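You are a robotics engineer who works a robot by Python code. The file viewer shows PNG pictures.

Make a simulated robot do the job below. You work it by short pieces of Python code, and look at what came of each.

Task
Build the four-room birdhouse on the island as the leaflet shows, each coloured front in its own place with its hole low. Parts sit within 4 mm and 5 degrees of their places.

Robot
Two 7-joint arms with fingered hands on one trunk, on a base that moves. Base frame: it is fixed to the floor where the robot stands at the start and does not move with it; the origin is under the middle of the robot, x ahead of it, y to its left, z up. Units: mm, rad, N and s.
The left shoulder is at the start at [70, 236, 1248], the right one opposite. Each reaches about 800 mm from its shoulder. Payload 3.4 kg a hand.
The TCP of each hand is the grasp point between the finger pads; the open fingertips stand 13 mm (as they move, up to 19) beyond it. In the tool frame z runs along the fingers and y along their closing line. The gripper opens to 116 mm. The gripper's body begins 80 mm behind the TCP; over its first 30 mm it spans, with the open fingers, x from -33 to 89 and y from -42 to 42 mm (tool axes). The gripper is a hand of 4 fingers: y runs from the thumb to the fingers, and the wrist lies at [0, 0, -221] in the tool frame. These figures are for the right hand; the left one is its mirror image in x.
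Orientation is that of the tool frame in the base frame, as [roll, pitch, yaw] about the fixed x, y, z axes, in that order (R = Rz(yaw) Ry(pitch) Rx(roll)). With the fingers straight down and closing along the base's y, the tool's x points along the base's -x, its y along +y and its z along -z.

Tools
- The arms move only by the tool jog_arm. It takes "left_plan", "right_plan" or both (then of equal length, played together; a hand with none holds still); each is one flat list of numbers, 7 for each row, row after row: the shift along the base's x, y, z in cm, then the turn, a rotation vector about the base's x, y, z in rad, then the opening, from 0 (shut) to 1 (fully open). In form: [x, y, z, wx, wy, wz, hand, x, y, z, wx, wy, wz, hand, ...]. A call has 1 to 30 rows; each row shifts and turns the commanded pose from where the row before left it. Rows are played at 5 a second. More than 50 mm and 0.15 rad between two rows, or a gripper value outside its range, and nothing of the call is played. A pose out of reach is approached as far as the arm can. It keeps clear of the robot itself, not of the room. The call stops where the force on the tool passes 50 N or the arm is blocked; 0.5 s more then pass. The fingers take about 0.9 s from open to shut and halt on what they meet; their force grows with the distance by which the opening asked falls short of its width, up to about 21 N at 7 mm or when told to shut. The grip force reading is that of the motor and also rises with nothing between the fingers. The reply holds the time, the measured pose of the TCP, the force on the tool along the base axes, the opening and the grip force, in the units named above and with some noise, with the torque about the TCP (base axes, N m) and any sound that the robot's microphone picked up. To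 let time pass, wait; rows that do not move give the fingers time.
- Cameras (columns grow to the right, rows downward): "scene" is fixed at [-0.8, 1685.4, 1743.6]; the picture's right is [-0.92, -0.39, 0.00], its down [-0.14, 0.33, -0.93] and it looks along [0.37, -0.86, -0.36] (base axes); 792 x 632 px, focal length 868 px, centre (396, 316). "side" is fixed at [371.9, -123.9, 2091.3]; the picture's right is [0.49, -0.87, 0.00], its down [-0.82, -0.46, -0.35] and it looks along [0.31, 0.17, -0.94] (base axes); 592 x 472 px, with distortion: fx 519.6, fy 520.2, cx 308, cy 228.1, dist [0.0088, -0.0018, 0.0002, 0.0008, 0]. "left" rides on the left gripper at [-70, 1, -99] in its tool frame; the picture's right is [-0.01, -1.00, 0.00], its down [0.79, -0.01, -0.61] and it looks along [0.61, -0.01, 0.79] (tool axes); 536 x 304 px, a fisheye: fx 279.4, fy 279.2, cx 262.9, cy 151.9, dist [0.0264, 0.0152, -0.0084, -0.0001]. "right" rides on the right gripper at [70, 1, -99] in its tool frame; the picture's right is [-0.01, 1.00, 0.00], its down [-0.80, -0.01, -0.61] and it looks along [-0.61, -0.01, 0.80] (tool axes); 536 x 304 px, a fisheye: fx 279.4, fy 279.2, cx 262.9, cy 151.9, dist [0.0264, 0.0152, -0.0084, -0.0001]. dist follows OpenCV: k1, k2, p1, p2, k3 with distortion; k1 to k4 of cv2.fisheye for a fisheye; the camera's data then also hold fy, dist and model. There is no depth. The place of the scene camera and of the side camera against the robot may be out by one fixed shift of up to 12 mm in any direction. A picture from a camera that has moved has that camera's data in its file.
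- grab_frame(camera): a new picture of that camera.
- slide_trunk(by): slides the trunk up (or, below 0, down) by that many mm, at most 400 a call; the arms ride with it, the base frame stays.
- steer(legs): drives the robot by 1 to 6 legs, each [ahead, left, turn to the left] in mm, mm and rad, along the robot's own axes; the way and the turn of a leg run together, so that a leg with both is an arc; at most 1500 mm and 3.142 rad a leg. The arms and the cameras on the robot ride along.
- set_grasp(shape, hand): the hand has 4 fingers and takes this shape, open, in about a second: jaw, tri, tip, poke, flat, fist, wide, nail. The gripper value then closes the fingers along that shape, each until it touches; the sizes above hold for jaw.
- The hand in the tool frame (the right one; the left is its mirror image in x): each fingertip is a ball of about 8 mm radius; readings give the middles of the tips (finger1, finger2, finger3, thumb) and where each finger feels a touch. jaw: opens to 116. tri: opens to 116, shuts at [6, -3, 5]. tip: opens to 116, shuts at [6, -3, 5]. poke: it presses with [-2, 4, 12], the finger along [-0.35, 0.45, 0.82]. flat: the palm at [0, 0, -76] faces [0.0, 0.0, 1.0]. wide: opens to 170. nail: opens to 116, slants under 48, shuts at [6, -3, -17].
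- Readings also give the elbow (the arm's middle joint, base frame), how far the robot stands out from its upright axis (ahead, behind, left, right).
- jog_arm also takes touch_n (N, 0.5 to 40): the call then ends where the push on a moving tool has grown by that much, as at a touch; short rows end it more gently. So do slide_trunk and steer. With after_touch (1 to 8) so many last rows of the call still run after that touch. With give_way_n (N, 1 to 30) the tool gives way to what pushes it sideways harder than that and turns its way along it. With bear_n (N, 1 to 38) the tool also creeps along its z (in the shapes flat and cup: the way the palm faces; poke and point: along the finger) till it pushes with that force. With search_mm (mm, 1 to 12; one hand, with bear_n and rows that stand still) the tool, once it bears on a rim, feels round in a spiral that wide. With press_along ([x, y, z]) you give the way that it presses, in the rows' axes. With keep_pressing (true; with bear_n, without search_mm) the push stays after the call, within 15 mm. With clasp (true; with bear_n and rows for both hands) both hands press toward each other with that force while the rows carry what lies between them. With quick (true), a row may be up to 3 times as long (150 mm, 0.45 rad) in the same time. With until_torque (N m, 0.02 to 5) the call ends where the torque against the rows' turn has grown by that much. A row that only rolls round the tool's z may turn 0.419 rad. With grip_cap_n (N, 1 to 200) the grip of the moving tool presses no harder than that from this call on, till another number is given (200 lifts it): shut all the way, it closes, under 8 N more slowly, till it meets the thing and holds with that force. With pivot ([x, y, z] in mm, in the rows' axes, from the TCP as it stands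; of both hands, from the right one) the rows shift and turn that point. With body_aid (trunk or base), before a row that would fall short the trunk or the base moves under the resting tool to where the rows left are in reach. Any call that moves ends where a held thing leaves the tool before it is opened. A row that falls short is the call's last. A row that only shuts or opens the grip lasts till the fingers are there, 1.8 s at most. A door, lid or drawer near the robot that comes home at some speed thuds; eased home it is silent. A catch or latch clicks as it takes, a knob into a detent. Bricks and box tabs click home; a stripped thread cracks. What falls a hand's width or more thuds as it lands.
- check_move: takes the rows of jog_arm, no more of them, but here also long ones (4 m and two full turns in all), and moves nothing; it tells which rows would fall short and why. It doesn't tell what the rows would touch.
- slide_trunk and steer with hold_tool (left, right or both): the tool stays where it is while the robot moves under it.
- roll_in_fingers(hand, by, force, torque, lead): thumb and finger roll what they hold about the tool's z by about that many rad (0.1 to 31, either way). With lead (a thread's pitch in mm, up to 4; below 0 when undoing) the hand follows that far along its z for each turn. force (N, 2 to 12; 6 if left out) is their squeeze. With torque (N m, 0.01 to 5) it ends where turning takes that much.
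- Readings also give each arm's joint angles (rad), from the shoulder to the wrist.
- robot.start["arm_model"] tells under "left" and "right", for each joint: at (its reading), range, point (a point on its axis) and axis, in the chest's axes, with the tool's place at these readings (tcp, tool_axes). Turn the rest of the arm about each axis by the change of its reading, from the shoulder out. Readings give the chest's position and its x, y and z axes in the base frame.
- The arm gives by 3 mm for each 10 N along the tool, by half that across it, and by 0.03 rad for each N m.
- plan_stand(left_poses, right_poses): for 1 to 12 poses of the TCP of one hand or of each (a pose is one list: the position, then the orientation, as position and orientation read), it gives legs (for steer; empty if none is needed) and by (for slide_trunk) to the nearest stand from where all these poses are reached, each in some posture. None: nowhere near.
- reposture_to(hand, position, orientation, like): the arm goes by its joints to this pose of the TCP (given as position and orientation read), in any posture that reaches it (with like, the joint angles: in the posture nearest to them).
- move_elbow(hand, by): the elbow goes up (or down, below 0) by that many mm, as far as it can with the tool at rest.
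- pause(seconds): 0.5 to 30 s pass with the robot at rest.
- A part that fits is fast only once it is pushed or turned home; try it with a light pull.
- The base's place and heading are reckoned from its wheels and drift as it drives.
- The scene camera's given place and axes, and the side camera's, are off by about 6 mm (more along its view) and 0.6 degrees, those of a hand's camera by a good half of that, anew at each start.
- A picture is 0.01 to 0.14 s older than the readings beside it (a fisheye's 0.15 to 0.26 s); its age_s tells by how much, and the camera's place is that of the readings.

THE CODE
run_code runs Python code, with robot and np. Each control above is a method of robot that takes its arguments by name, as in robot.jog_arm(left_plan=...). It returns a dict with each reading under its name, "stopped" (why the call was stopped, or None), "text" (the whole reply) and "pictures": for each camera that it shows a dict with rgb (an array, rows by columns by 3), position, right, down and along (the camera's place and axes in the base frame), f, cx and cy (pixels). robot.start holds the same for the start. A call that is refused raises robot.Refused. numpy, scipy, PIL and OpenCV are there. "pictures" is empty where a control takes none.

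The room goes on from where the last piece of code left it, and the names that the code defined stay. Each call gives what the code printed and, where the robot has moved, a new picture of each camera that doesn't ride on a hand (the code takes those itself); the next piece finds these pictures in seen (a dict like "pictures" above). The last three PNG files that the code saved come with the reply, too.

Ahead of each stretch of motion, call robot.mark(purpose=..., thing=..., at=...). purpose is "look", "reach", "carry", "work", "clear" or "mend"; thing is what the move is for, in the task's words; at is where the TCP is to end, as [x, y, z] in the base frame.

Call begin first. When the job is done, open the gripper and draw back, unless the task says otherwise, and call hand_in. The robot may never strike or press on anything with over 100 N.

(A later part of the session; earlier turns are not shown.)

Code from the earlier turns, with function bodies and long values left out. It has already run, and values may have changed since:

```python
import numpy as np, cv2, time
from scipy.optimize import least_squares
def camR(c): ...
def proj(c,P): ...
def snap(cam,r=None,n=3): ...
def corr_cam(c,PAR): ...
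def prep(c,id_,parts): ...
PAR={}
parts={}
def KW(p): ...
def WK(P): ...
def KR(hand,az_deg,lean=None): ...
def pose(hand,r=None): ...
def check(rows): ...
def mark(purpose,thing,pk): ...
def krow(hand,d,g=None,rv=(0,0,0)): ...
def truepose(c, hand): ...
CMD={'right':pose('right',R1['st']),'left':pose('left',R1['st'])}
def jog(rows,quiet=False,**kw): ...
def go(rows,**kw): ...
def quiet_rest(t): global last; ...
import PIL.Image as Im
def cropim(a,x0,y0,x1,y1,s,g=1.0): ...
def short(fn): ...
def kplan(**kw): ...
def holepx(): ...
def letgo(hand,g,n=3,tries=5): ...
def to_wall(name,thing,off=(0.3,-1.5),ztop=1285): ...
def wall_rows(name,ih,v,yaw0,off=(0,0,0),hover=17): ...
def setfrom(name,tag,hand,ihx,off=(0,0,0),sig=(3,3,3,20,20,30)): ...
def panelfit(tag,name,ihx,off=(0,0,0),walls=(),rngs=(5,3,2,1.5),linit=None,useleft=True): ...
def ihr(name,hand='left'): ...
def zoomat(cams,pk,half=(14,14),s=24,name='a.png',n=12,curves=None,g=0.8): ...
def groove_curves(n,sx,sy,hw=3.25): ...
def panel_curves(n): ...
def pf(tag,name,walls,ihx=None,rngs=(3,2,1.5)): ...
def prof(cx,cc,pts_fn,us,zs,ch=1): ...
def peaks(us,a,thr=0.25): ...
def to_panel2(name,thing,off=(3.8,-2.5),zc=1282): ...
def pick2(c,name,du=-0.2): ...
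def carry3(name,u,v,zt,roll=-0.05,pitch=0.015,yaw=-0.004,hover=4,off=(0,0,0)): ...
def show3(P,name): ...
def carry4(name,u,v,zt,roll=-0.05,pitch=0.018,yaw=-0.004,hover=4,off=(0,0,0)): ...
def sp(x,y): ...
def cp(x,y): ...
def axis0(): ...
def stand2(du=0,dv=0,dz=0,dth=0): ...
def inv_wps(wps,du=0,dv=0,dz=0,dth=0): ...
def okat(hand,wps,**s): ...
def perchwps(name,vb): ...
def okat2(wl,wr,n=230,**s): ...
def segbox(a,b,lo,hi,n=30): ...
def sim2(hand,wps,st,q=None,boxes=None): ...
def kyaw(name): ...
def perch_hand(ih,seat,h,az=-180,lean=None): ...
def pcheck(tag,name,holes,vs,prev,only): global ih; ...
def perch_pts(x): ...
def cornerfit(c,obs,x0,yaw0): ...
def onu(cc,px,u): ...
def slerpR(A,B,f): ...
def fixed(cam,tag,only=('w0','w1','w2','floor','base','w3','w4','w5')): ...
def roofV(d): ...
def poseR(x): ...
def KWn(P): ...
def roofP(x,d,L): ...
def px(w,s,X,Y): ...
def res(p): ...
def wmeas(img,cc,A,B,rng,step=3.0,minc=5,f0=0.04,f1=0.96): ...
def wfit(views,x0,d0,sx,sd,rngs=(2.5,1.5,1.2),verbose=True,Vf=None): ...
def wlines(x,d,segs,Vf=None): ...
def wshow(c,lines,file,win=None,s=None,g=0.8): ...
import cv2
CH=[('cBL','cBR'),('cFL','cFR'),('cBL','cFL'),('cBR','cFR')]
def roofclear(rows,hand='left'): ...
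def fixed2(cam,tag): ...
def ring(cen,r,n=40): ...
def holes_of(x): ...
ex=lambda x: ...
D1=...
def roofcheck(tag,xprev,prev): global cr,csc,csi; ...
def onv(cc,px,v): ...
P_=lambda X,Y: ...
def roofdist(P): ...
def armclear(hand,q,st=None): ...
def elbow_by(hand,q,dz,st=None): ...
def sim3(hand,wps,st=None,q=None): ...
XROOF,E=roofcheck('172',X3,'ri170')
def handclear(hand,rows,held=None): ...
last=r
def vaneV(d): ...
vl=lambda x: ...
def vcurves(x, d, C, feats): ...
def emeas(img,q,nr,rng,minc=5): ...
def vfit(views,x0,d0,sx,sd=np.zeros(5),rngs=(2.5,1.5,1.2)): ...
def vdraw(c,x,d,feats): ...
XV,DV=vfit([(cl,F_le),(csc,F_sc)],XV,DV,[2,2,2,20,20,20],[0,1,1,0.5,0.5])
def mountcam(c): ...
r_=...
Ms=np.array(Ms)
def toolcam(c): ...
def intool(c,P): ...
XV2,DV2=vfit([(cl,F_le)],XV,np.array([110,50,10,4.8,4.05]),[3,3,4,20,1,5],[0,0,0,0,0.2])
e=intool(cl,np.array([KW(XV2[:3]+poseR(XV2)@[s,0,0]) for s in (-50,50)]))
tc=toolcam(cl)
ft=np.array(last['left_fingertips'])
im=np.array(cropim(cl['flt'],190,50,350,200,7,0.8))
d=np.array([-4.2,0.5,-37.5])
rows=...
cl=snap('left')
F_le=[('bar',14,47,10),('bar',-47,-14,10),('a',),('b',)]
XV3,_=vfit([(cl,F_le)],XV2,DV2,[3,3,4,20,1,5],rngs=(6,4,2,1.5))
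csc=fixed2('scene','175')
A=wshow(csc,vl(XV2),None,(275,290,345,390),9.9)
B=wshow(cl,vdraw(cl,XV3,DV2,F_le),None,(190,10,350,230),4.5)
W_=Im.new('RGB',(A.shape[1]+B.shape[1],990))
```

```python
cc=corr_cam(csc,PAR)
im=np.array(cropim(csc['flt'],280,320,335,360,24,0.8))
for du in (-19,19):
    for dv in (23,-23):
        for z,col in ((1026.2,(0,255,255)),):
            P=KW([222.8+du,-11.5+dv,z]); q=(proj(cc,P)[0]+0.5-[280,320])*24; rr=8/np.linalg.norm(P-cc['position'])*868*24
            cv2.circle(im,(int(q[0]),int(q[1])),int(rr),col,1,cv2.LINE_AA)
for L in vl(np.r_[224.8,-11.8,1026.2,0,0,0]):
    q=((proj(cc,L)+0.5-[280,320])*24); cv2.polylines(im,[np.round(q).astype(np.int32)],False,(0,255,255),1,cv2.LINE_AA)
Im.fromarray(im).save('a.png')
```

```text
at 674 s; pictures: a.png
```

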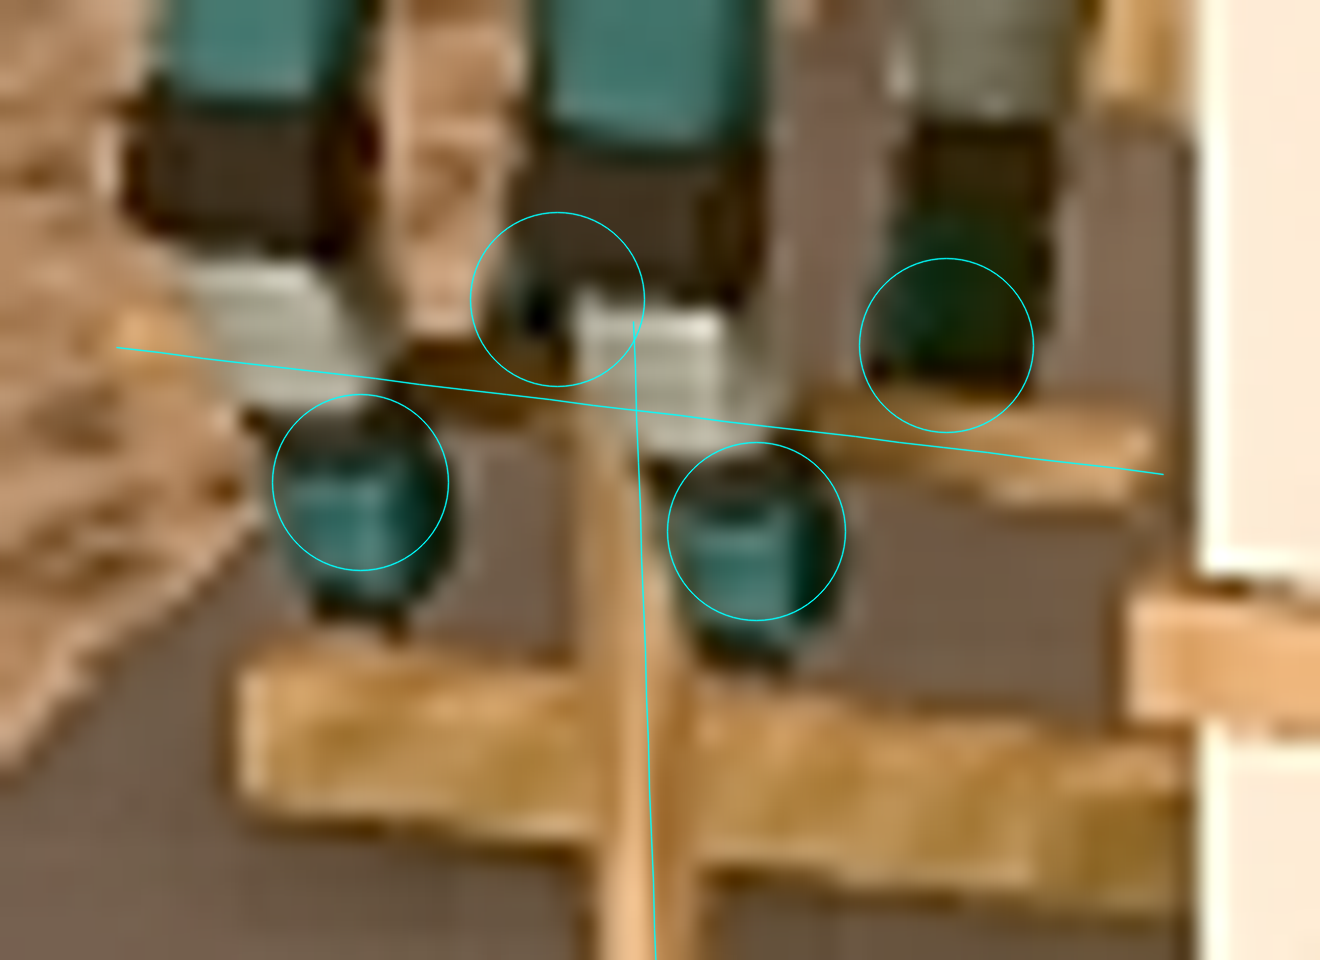

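```python
rows=np.array([krow('left',[2,-0.3,1.6],g=26/116)]+[krow('left',[0,0,0],g=w/116) for w in (20,15,10,5,0,0)])
r=jog({'left':rows}); quiet_rest(0.6)
print(last.get('left_touch'),last['left_fingertips'],last['left_mean force'],last['left_grip_force'])
cl=snap('left'); csc=fixed2('scene','176')
A=wshow(csc,vl(XV2),None,(275,290,345,390),9.9); B=np.array(cropim(cl['flt'],190,10,350,230,4.5,0.8))
W_=Im.new('RGB',(A.shape[1]+B.shape[1],990)); W_.paste(Im.fromarray(A),(0,0)); W_.paste(Im.fromarray(B),(A.shape[1],0)); W_.save('c.png')
```

```text
t 676.1 stopped None
left kit [ 225.49  -12.13 1031.8 ] az 0.06 z-axis [-0.003, -0.0076, -1.0] F [-0.1 -0.1  0. ] T [0.   0.03 0.  ] w 0.0 gf 3.0 q [1.374, 0.867, -1.841, 1.222, -1.543, 1.124, -0.534]
  | left_fingertips: [[-19.1, 6.0, 4.5], [18.7, 6.0, 4.7], [18.8, -6.0, 3.5], [-20.0, -8.9, 5.2]]
  | left joints allow a turn about the tool's z of: [2.443, -3.491]
None [[-18.9, 3.4, 4.2], [18.8, 3.1, 3.3], [18.9, -3.2, 4.6], [-19.6, -3.7, 3.2]] [0.37, -0.12, -0.02] 21.3
at 677 s; pictures: scene, side, c.png
```

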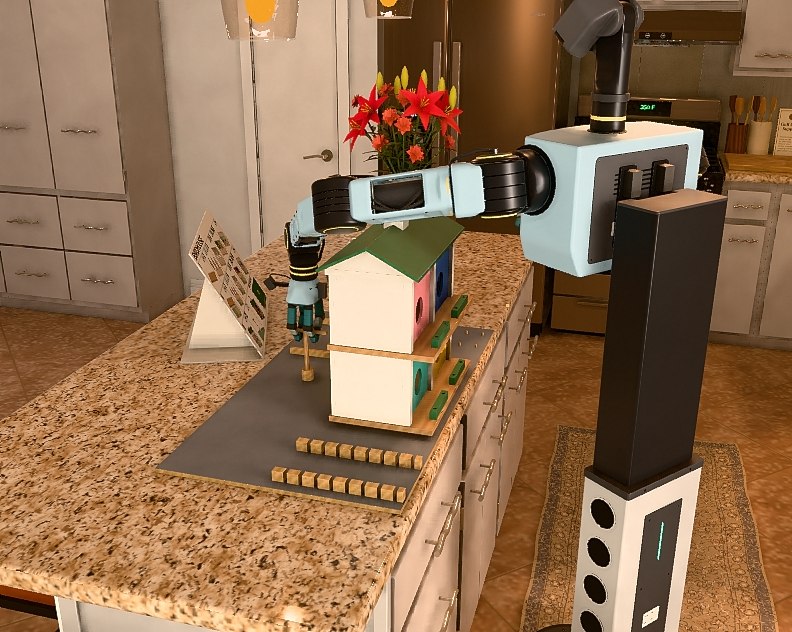

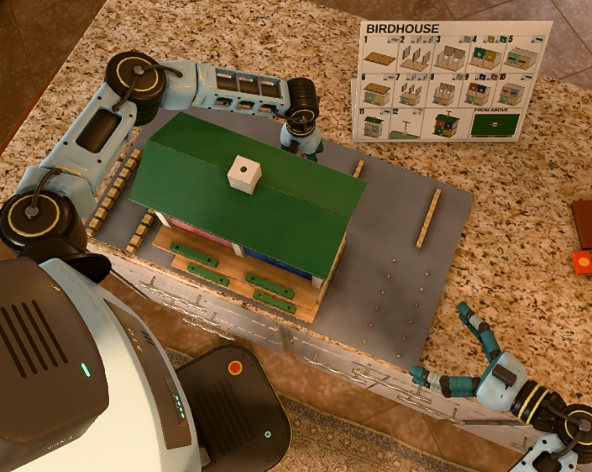

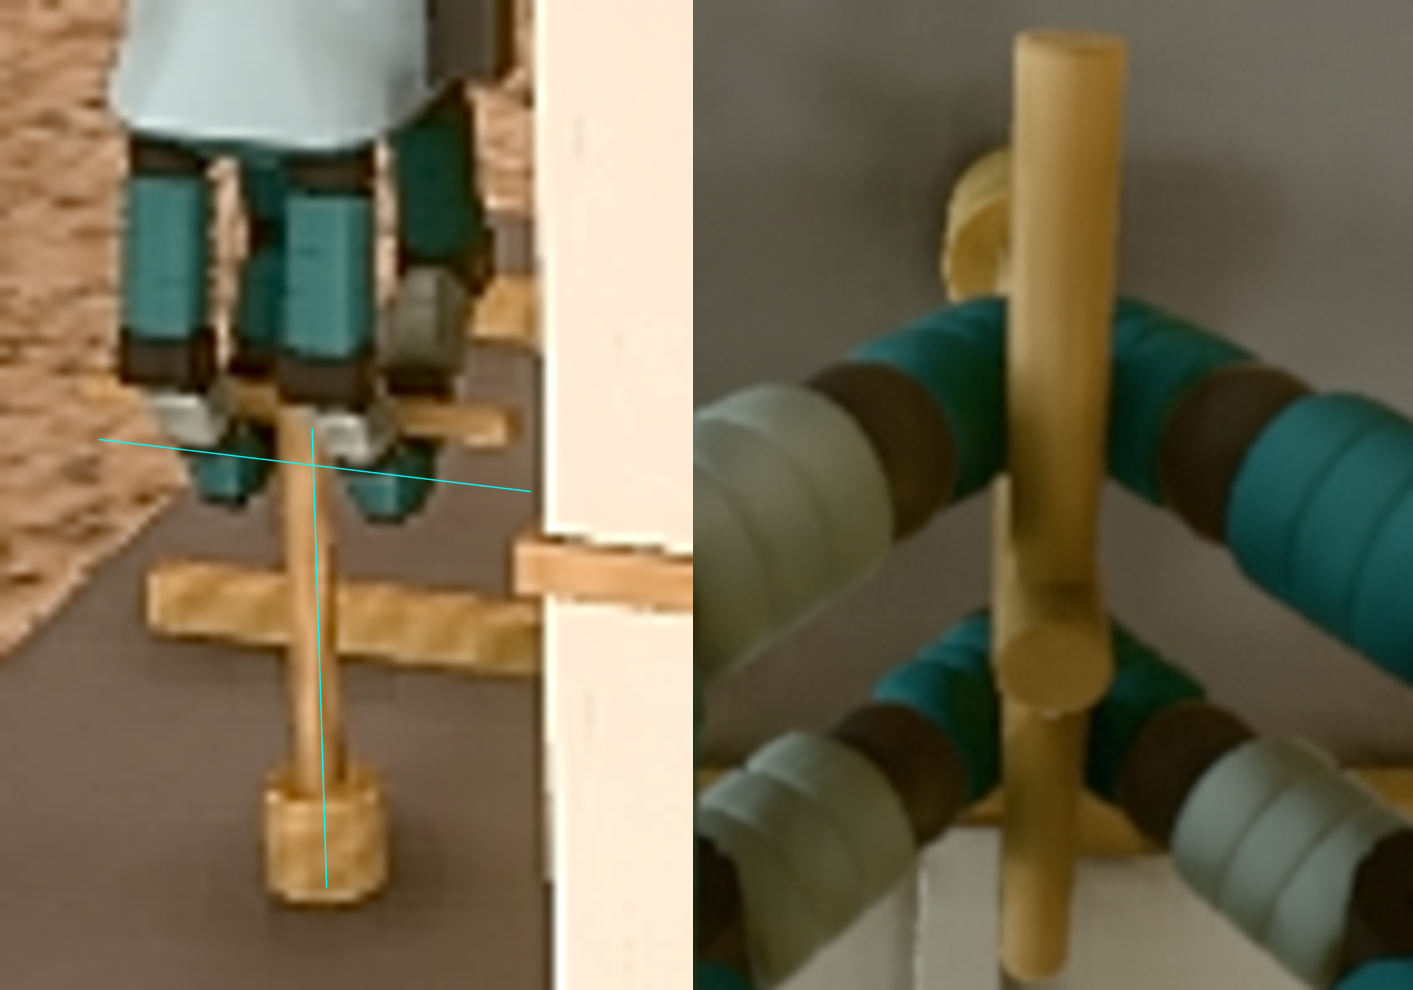

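```python
mark('carry','vane',[19,1,1435])
rows=np.array([krow('left',[0,0,z]) for z in (3,5,6,8,8,6,3)])
r=jog({'left':rows}); quiet_rest(0.8)
print(last.get('left_touch'),last['left_fingertips'],last['left_mean force'])
cl=snap('left'); prep(cl,'le177',parts); PAR['pic_le177']=PAR['pic_le173'].copy(); csc=fixed2('scene','177')
A=np.array(cropim(csc['flt'],275,290,345,390,9.9,0.8)); B=np.array(cropim(cl['flt'],190,5,350,235,4.3,0.8))
W_=Im.new('RGB',(A.shape[1]+B.shape[1],990)); W_.paste(Im.fromarray(A),(0,0)); W_.paste(Im.fromarray(B),(A.shape[1],0)); W_.save('c.png')
```

```text
t 678.5 stopped None
left kit [ 225.84  -10.86 1068.9 ] az 0.06 z-axis [-0.003, -0.0076, -1.0] F [-0.4 -1.1  0. ] T [ 0.    0.01 -0.02] w 0.0 gf 21.4 q [1.447, 0.923, -1.822, 1.307, -1.548, 1.206, -0.51]
  | left_fingertips: [[-18.9, 3.4, 4.2], [18.8, 3.1, 3.3], [18.9, -3.2, 4.6], [-19.6, -3.7, 3.2]]
  | left joints allow a turn about the tool's z of: [2.443, -3.491]
None [[-18.9, 3.4, 4.2], [18.8, 3.1, 3.3], [18.9, -3.2, 4.6], [-19.6, -3.7, 3.2]] [-0.19, -0.2, -0.14]
at 679 s; pictures: scene, side, c.png
```

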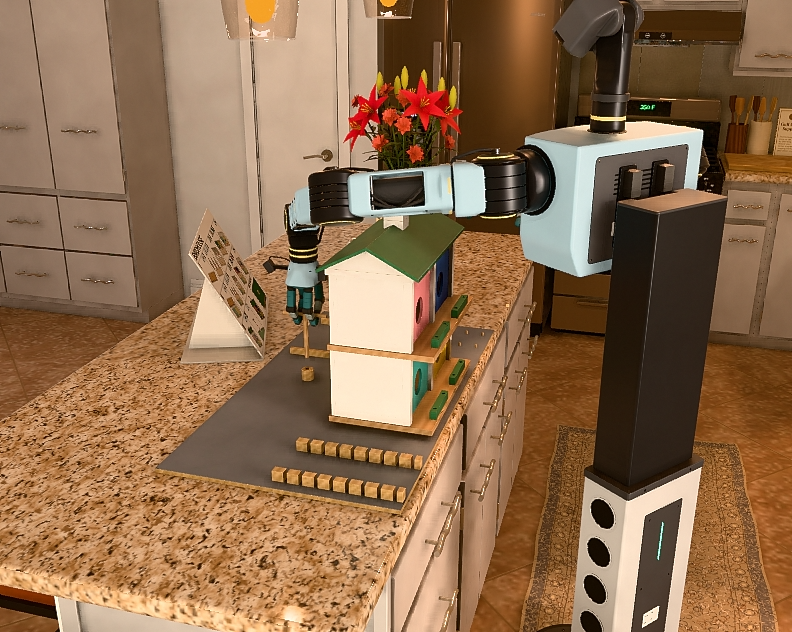

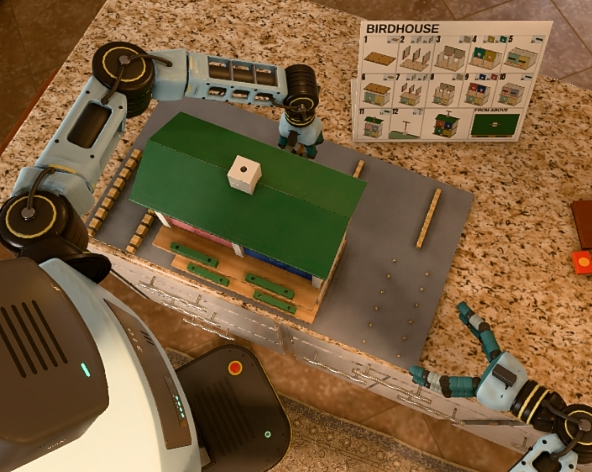

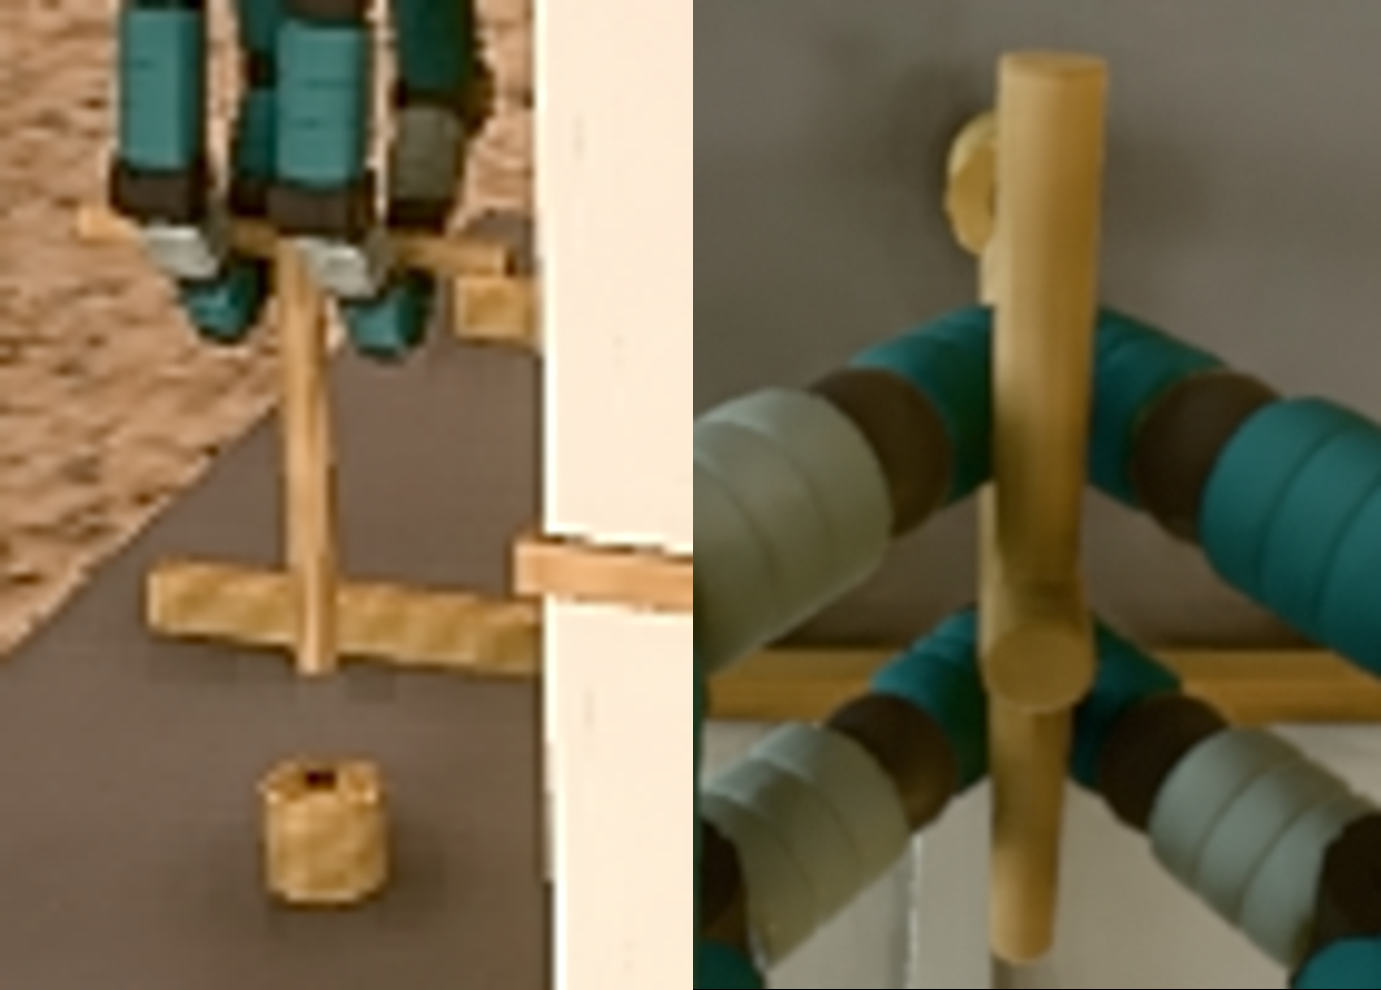

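```python
F_le=[('bar',25,47,8),('bar',-47,-30,6),('a',),('b',)]
F_sc=[('stem',-92,-45,12),('foot',)]
XV4,DV4=vfit([(cl,F_le),(csc,F_sc)],np.array([225.5,-12,1079,0,0,0.]),np.array([110,50,10,4.7,4.14]),[3,3,4,30,30,20],[4,0,0,0.3,0],rngs=(6,4,2,1.5))
Ltool=intool(cl,np.array([KW(XV4[:3]+poseR(XV4)@p) for p in ([0,0,0],[50,0,0],[-50,0,0],[0,0,10-DV4[0]])])); print(Ltool.round(1).tolist())
A=wshow(csc,vdraw(csc,XV4,DV4,F_sc),None,(275,290,345,390),9.9); B=wshow(cl,vdraw(cl,XV4,DV4,F_le+[('stem',-100,-70,6),('foot',)]),None,(190,5,350,235),4.3)
W_=Im.new('RGB',(A.shape[1]+B.shape[1],990)); W_.paste(Im.fromarray(A),(0,0)); W_.paste(Im.fromarray(B),(A.shape[1],0)); W_.save('c.png')
held=np.vstack([Ltool[0]+np.linspace(0,1,8)[:,None]*(Ltool[k]-Ltool[0]) for k in (1,2,3)])
pc=WK(CMD['left'][0])
W=[([218,-10,1160],KR('left',15)),([195,-7,1265],KR('left',38)),([160,-4,1325],KR('left',55)),([105,0,1395],KR('left',73)),([62,1,1440],KR('left',85)),([20,1.5,1440],KR('left',90))]
rows=kplan(left=W,v=26); print(rows['left'].shape,handclear('left',rows['left'],held),check(rows)[:30])
print(rows['left'][:,:6].round(2).tolist())
sim3('left',W)
```

```text
vane [226.53, -11.28, 1080.66, -2.25, 23.89, 21.43] sd [0.14, 0.06, 0.45, 1.59, 20.66, 7.29] dims [110.62, 50.0, 10.0, 4.39, 4.14]
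   left 6/-0.12 8/0.09 6/-0.47 6/0.34 3/1.02 3/0.03
   scene 12/-0.17 11/0.24 3/0.02
[[-1.8, 0.9, -8.8], [-51.8, 0.7, -8.0], [48.1, 1.1, -9.7], [-0.1, 4.3, 91.7]]
(20, 7) ((41.2, 7), (15.3, 18)) every row is in reach
left fin
[[-0.08, -0.0, 1.24, -0.0, -0.0, 0.03], [-0.15, -0.0, 2.47, -0.0, -0.0, 0.07], [-0.15, -0.0, 2.47, -0.0, -0.0, 0.07], [-0.22, -0.0, 2.47, -0.0, -0.0, 0.07], [-0.41, 0.0, 2.44, -0.0, -0.0, 0.09], [-0.53, 0.01, 2.42, 0.0, 0.0, 0.09], [-0.53, 0.01, 2.42, 0.0, 0.0, 0.09], [-0.58, 0.0, 2.41, 0.0, 0.0, 0.09], [-0.9, -0.02, 2.3, 0.0, 0.0, 0.1], [-1.21, -0.04, 2.16, 0.0, 0.0, 0.11], [-1.29, -0.04, 2.12, 0.0, 0.0, 0.11], [-1.42, -0.06, 2.03, 0.0, 0.0, 0.09], [-1.53, -0.07, 1.95, 0.0, 0.0, 0.09], [-1.53, -0.07, 1.95, 0.0, 0.0, 0.09], [-1.59, -0.1, 1.9, 0.0, 0.0, 0.09], [-1.67, -0.14, 1.82, 0.0, 0.0, 0.08], [-1.81, -0.17, 1.68, 0.0, 0.0, 0.09], [-2.3, -0.23, 0.82, -0.0, -0.0, 0.07], [-1.72, -0.18, 0.01, 0.0, 0.0, 0.04], [-0.74, -0.08, 0.0, 0.0, 0.0, 0.02]]
   [218, -10, 1160] q [1.62, 1.0, -1.78, 1.45, -1.53, 1.4, -0.2] err 0.0 el [60.0, 246.0, 1431.0] d 470 {'fore': 151, 'upper': 137, 'elbow': 147, 'lamp': 259}
   [195, -7, 1265] q [1.81, 1.06, -1.71, 1.57, -1.46, 1.64, 0.27] err 0.0 el [54.0, 262.0, 1462.0] d 449 {'fore': 190, 'upper': 165, 'elbow': 180, 'lamp': 154}
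   [160, -4, 1325] q [1.92, 1.08, -1.66, 1.68, -1.38, 1.77, 0.67] err 0.0 el [48.0, 272.0, 1480.0] d 429 {'fore': 210, 'upper': 179, 'elbow': 199, 'lamp': 102}
   [105, 0, 1395] q [2.07, 1.07, -1.59, 1.78, -1.24, 1.92, 1.14] err 0.0 el [41.0, 276.0, 1503.0] d 407 {'fore': 235, 'upper': 195, 'elbow': 220, 'lamp': 98}
   [62, 1, 1440] q [2.17, 1.03, -1.55, 1.82, -1.11, 2.0, 1.48] err 0.0 el [35.0, 271.0, 1523.0] d 399 {'fore': 253, 'upper': 207, 'elbow': 237, 'lamp': 139}
   [20.0, 2.0, 1440.0] q [2.21, 1.04, -1.53, 1.95, -1.02, 1.98, 1.7] err 0.0 el [32.0, 275.0, 1527.0] d 372 {'fore': 259, 'upper': 210, 'elbow': 242, 'lamp': 181}
at 679 s; pictures: scene, side, c.png
```

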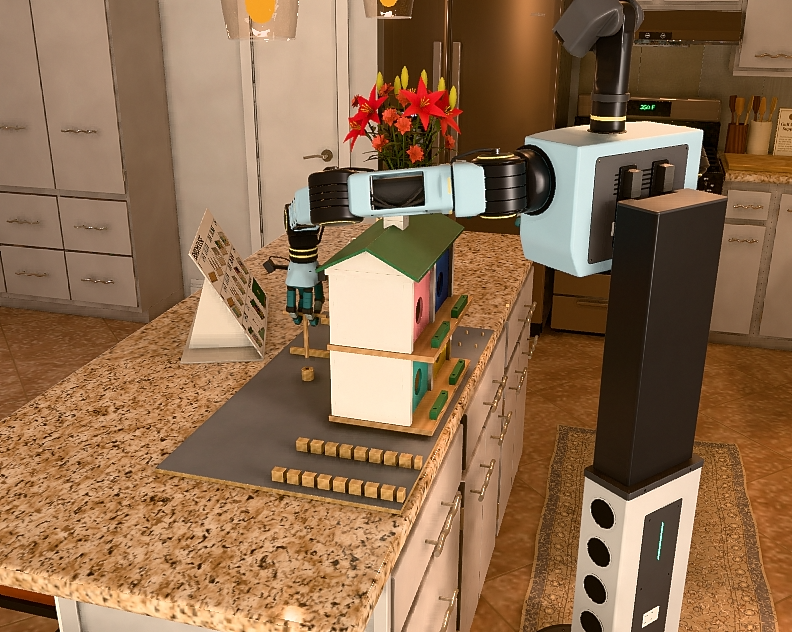

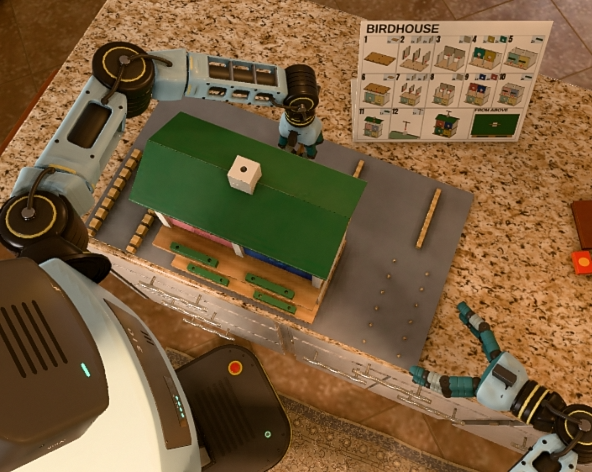

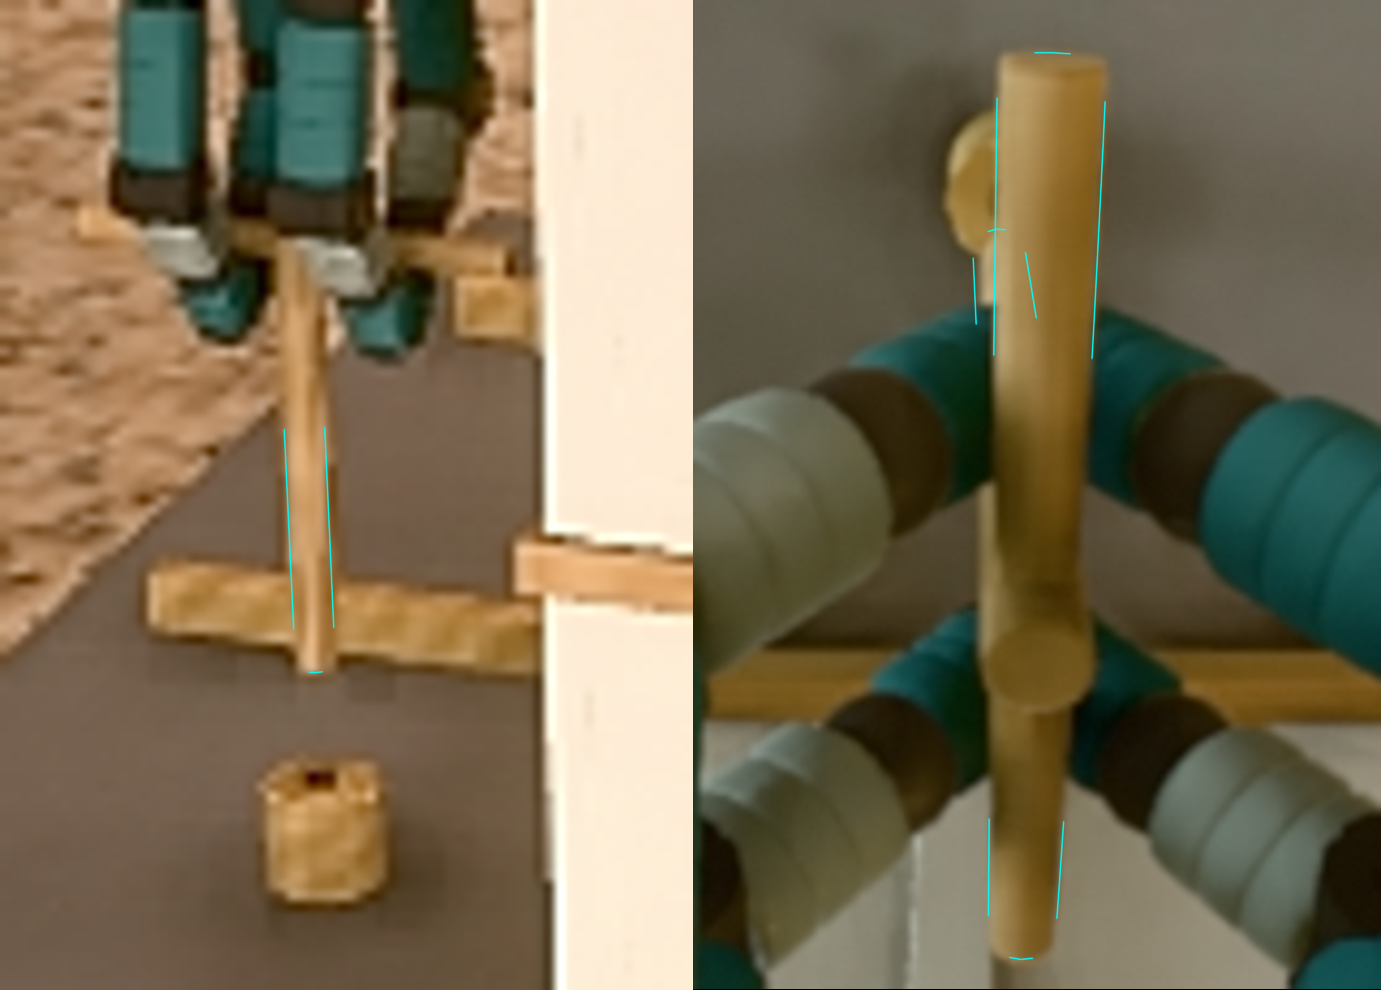

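```python
go(rows); quiet_rest(1.0)
print(last.get('left_touch'),last['left_fingertips'],last['left_mean force'])
cl=snap('left'); prep(cl,'le178',parts); PAR['pic_le178']=PAR['pic_le173'].copy()
csc=fixed2('scene','178'); csi=fixed2('side','178'); cr=snap('right',n=5); prep(cr,'ri178',parts); PAR['pic_ri178']=PAR['pic_ri172'].copy()
HOLE=XROOF[:3]+poseR(XROOF)@[0,0,D1[5]]; print(HOLE)
def around(c,pk,hw,hh,s,lines=(),g=0.8):
    q=proj(corr_cam(c,PAR),KW(pk))[0]; x0=int(q[0]-hw); y0=int(q[1]-hh); x0=max(x0,0); y0=max(y0,0)
    return wshow(c,lines,None,(x0,y0,x0+2*hw,y0+2*hh),s,g)
def montage(ims,file):
    H=max(a.shape[0] for a in ims); o=np.zeros((H,sum(a.shape[1] for a in ims),3),np.uint8); x=0
    for a in ims: o[:a.shape[0],x:x+a.shape[1]]=a; x+=a.shape[1]
    Im.fromarray(o).save(file)
hr=[KWn(ring(HOLE,5.3))]
montage([around(c,HOLE+[0,0,40],24,45,10,hr) for c in (csc,csi,cr)],'a.png')
_=wshow(cl,hr+wlines(XROOF,D1,CH+[('eBL','eBR'),('eFL','eFR'),('rR','eBR'),('rR','eFR')]),'b.png')
```

```text
t 683.8 stopped None
left kit [  21.03    1.02 1442.1 ] az 89.62 z-axis [0.0206, -0.0011, -0.9998] F [ 0.5 -0.2 -0.7] T [ 0.02 -0.02  0.  ] w 0.0 gf 21.4 q [2.314, 1.033, -1.63, 1.943, -1.004, 1.951, 1.67]
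  | left_fingertips: [[-18.9, 3.4, 4.2], [18.8, 3.1, 3.3], [18.9, -3.2, 4.6], [-19.6, -3.7, 3.2]]
  | left joints allow a turn about the tool's z of: [4.712, -1.396]
None [[-18.9, 3.4, 4.2], [18.8, 3.1, 3.3], [18.9, -3.2, 4.6], [-19.6, -3.7, 3.2]] [0.13, 0.01, -0.1]
[  18.941    0.957 1333.221]
at 685 s; pictures: scene, side, a.png, b.png
```

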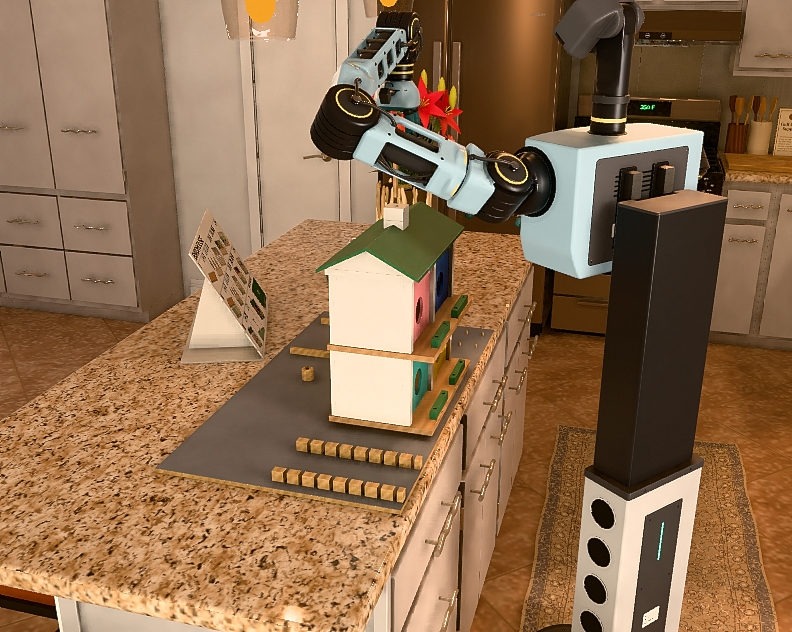

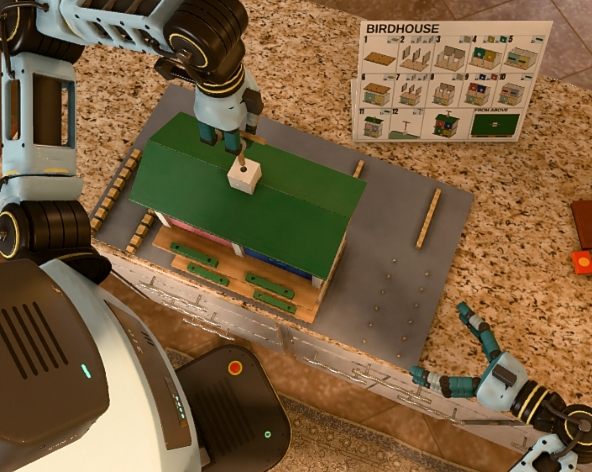

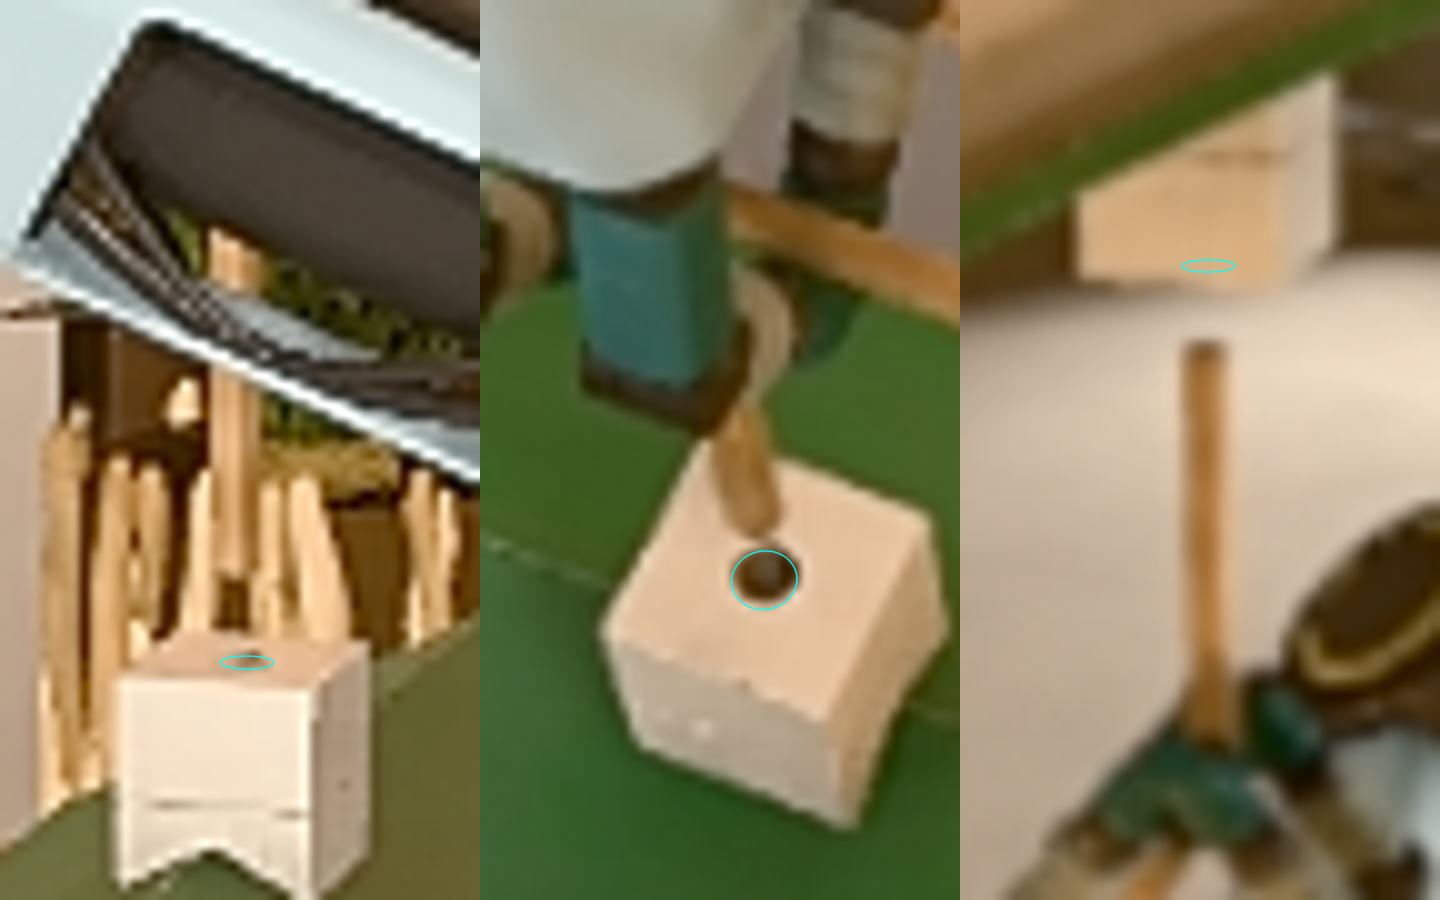

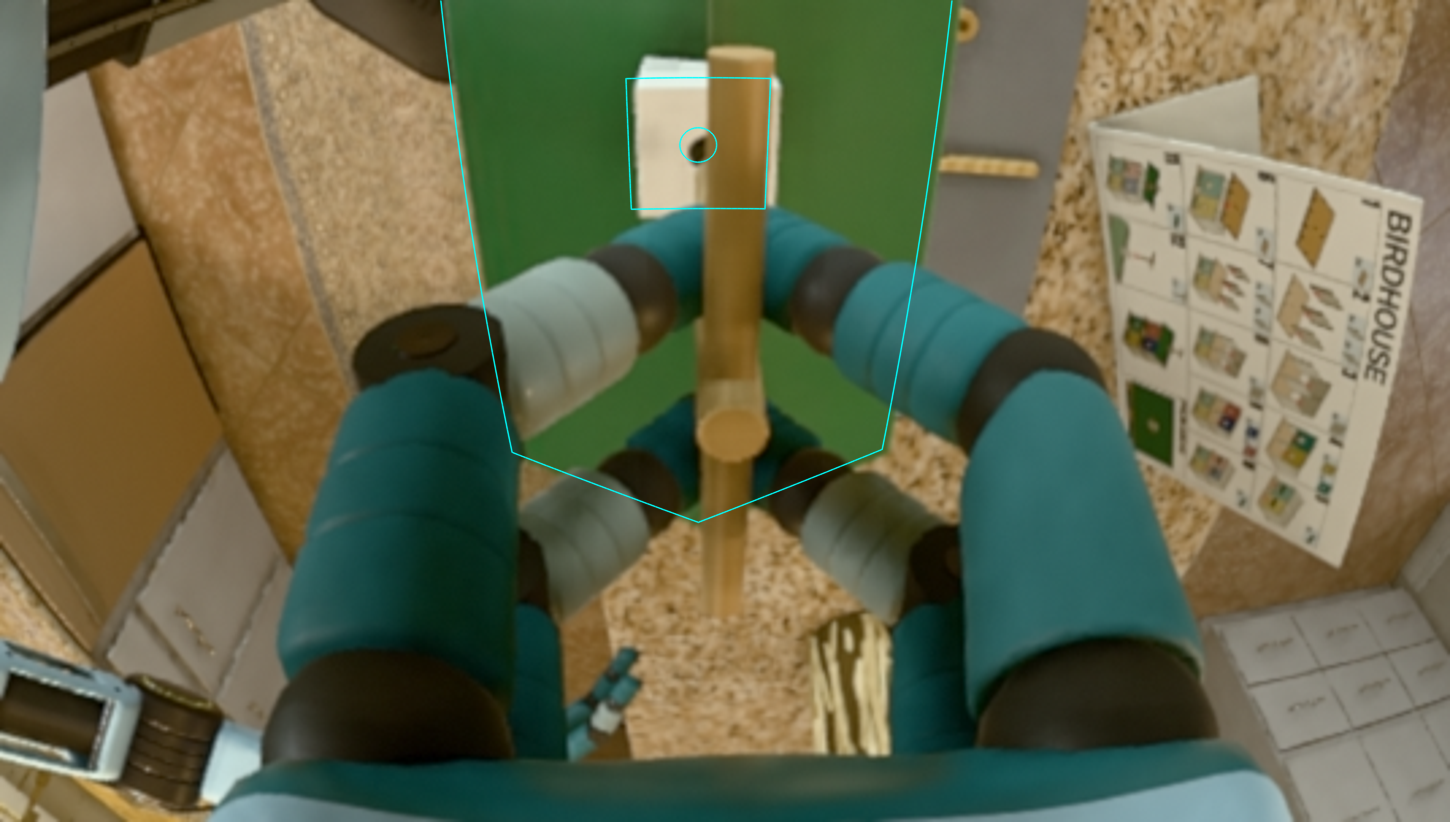

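```python
def regcam(c,segs,sig,rngs=(4,2.5,1.5)):
    key='pic_'+c['id']; p0=PAR[key].copy(); V=roofV(D1); img=c['flt'].astype(float); sig=np.array(sig,float)
    for rng in rngs:
        cc=corr_cam(c,PAR); M=[]
        for s in segs:
            f0,f1=s[2:4] if len(s)>2 else (0.12,0.88)
            A,B=roofP(XROOF,None,np.array([V[s[0]],V[s[1]]])); m=wmeas(img,cc,A,B,rng,step=2,f0=f0,f1=f1)
            if len(m): M.append((A+m[:,:1]*(B-A),m,s))
        def resid(z):
            PAR[key]=z; cc=corr_cam(c,PAR); return [((proj(cc,P)-m[:,1:3])*m[:,3:5]).sum(1) for P,m,s in M]
        def res(z):
            e=np.concatenate([np.sign(r)*np.sqrt(np.log1p((r/0.4)**2))*min(1,np.sqrt(8/len(r))) for r in resid(z)]); return np.r_[e,(z-p0)/sig]
        s_=least_squares(res,PAR[key].copy(),x_scale=sig); rr=resid(s_.x)
    print(c['name'],(PAR[key]-p0).round(2).tolist(),' '.join('%s-%s %d/%.2f'%(s[0],s[1],len(r),np.median(r)) for (P,m,s),r in zip(M,rr)))
G_si=[('cBL','cBR',0.4,0.9),('cBL','cFL'),('cFL','cfFL'),('cfFL','cfFR'),('cBR','cfBR'),('cfFR','crR'),('cFL','cFR'),('cBR','cFR')]
G_sc=[('cBL','cfBL'),('cFR','cfFR'),('cFL','cfFL'),('cfFL','cfFR'),('cfFL','crL'),('cfBL','crL'),('cBL','cFL')]
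G_ri=[('cBR','cfBR',0.05,0.35),('cFL','cfFL',0.1,0.8),('cBR','cFR'),('cFR','cFL')]
G_le=[('cFL','cFR',0.05,0.95),('cBL','cBR',0.1,0.8),('cFR','cBR',0.03,0.12),('cfFL','crL',0.1,0.9),('cFL','cfFL'),('eBL','eBR',0.3,0.55),('eFL','eFR',0.3,0.55),('rR','eFR',0.7,0.9),('rR','eBR',0.7,0.9)]
def regall(first=False):
    regcam(csi,G_si,[0.7,0.7,0.5,0.3,0.3,0.3],(1.5,1.2)); regcam(csc,G_sc,[0.5,0.5,0.3,0.3,0.3,0.3],(1.5,1.2))
    regcam(cr,G_ri,[3,3,1,1,1,1],(2.5,1.5)); regcam(cl,G_le,[3,3,3,4,4,3],(6,4,2,1.5) if first else (4,2,1.5))
regall(True)
VYAW0=np.pi/2
H_le=[('bar',25,47,8),('bar',-47,-30,6),('a',),('b',)]
H_sc=[('stem',-95,-62,10),('foot',0.8)]
H_si=[('stem',-94,-60,8),('foot',0.8),('bar',-48,-28,5)]
H_ri=[('stem',-95,-30,14),('foot',0.8)]
def vane_check(x0,views):
    X,_=vfit(views,x0,DV4,[3,3,3,30,30,30],rngs=(5,3,2,1.2))
    R=poseR(X); foot=X[:3]+R@[0,0,10-DV4[0]]; ax=R[:,2]
    at=foot+ax*(HOLE[2]-foot[2])/ax[2]
    print('foot',foot.round(2),'hole minus foot',(HOLE-foot).round(2),'stem axis',ax.round(3),'bar off the ridge, deg %.2f'%np.degrees((X[3]-XROOF[3])/1000))
    hr=[KWn(ring(HOLE,5.3))]
    montage([around(c,HOLE+[0,0,35],24,42,10,hr+vdraw(c,X,DV4,f)+wlines(XROOF,D1,g)) for c,f,g in ((csc,H_sc,G_sc),(csi,H_si,G_si),(cr,H_ri,G_ri))],'a.png')
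    wshow(cl,hr+vdraw(cl,X,DV4,H_le+[('stem',-100,-70,6),('foot',)])+wlines(XROOF,D1,G_le),'b.png',(150,0,380,240),4.5)
    return X,foot
XV5,foot=vane_check(np.array([20.5,1,1450,0,0,-15.]),[(cl,H_le),(csc,H_sc),(csi,H_si),(cr,H_ri)])
```

```text
side [-0.84, -0.12, -0.05, -0.02, 0.18, -0.01] cBL-cBR 5/-0.04 cBL-cFL 8/0.01 cFL-cfFL 4/0.15 cfFL-cfFR 8/0.03 cBR-cfBR 4/-0.24 cfFR-crR 5/-0.07 cFL-cFR 9/0.03 cBR-cFR 7/-0.06
scene [-0.18, 0.34, 0.02, 0.08, 0.04, 0.0] cBL-cfBL 8/0.18 cFR-cfFR 7/0.06 cFL-cfFL 8/-0.23 cfFL-cfFR 3/0.16 cfFL-crL 4/0.09 cfBL-crL 4/-0.11 cBL-cFL 7/0.06
right [-2.0, -0.38, -0.0, -0.08, 0.39, 0.03] cBR-cfBR 3/0.02 cFL-cfFL 7/-0.03 cBR-cFR 5/-0.08 cFR-cFL 1/0.25
left [-0.73, 0.82, 2.07, -2.89, -2.94, 0.87] cFL-cFR 21/-0.25 cBL-cBR 16/0.26 cFR-cBR 3/-0.13 cfFL-crL 9/0.05 cFL-cfFL 4/-0.17 eBL-eBR 22/-0.29 eFL-eFR 22/-0.17 rR-eFR 7/-0.14 rR-eBR 4/-0.78
vane [19.87, 1.89, 1451.5, -10.9, -9.41, -11.27] sd [0.06, 0.11, 0.24, 1.67, 3.29, 2.53] dims [110.62, 50.0, 10.0, 4.39, 4.14]
   left 6/-0.15 2/0.68 6/-0.23 6/0.56 2/-0.11 3/-0.09
   scene 7/0.29 6/-0.31 3/0.16
   side 7/0.20 6/-0.13 1/0.15 5/-0.62 5/-0.23
   right 14/-0.46 14/0.12 3/-0.13
foot [  21.      0.94 1350.89] hole minus foot [ -2.06   0.02 -17.67] stem axis [-0.011  0.009  1.   ] bar off the ridge, deg -0.55
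at 685 s; pictures: a.png, b.png
```

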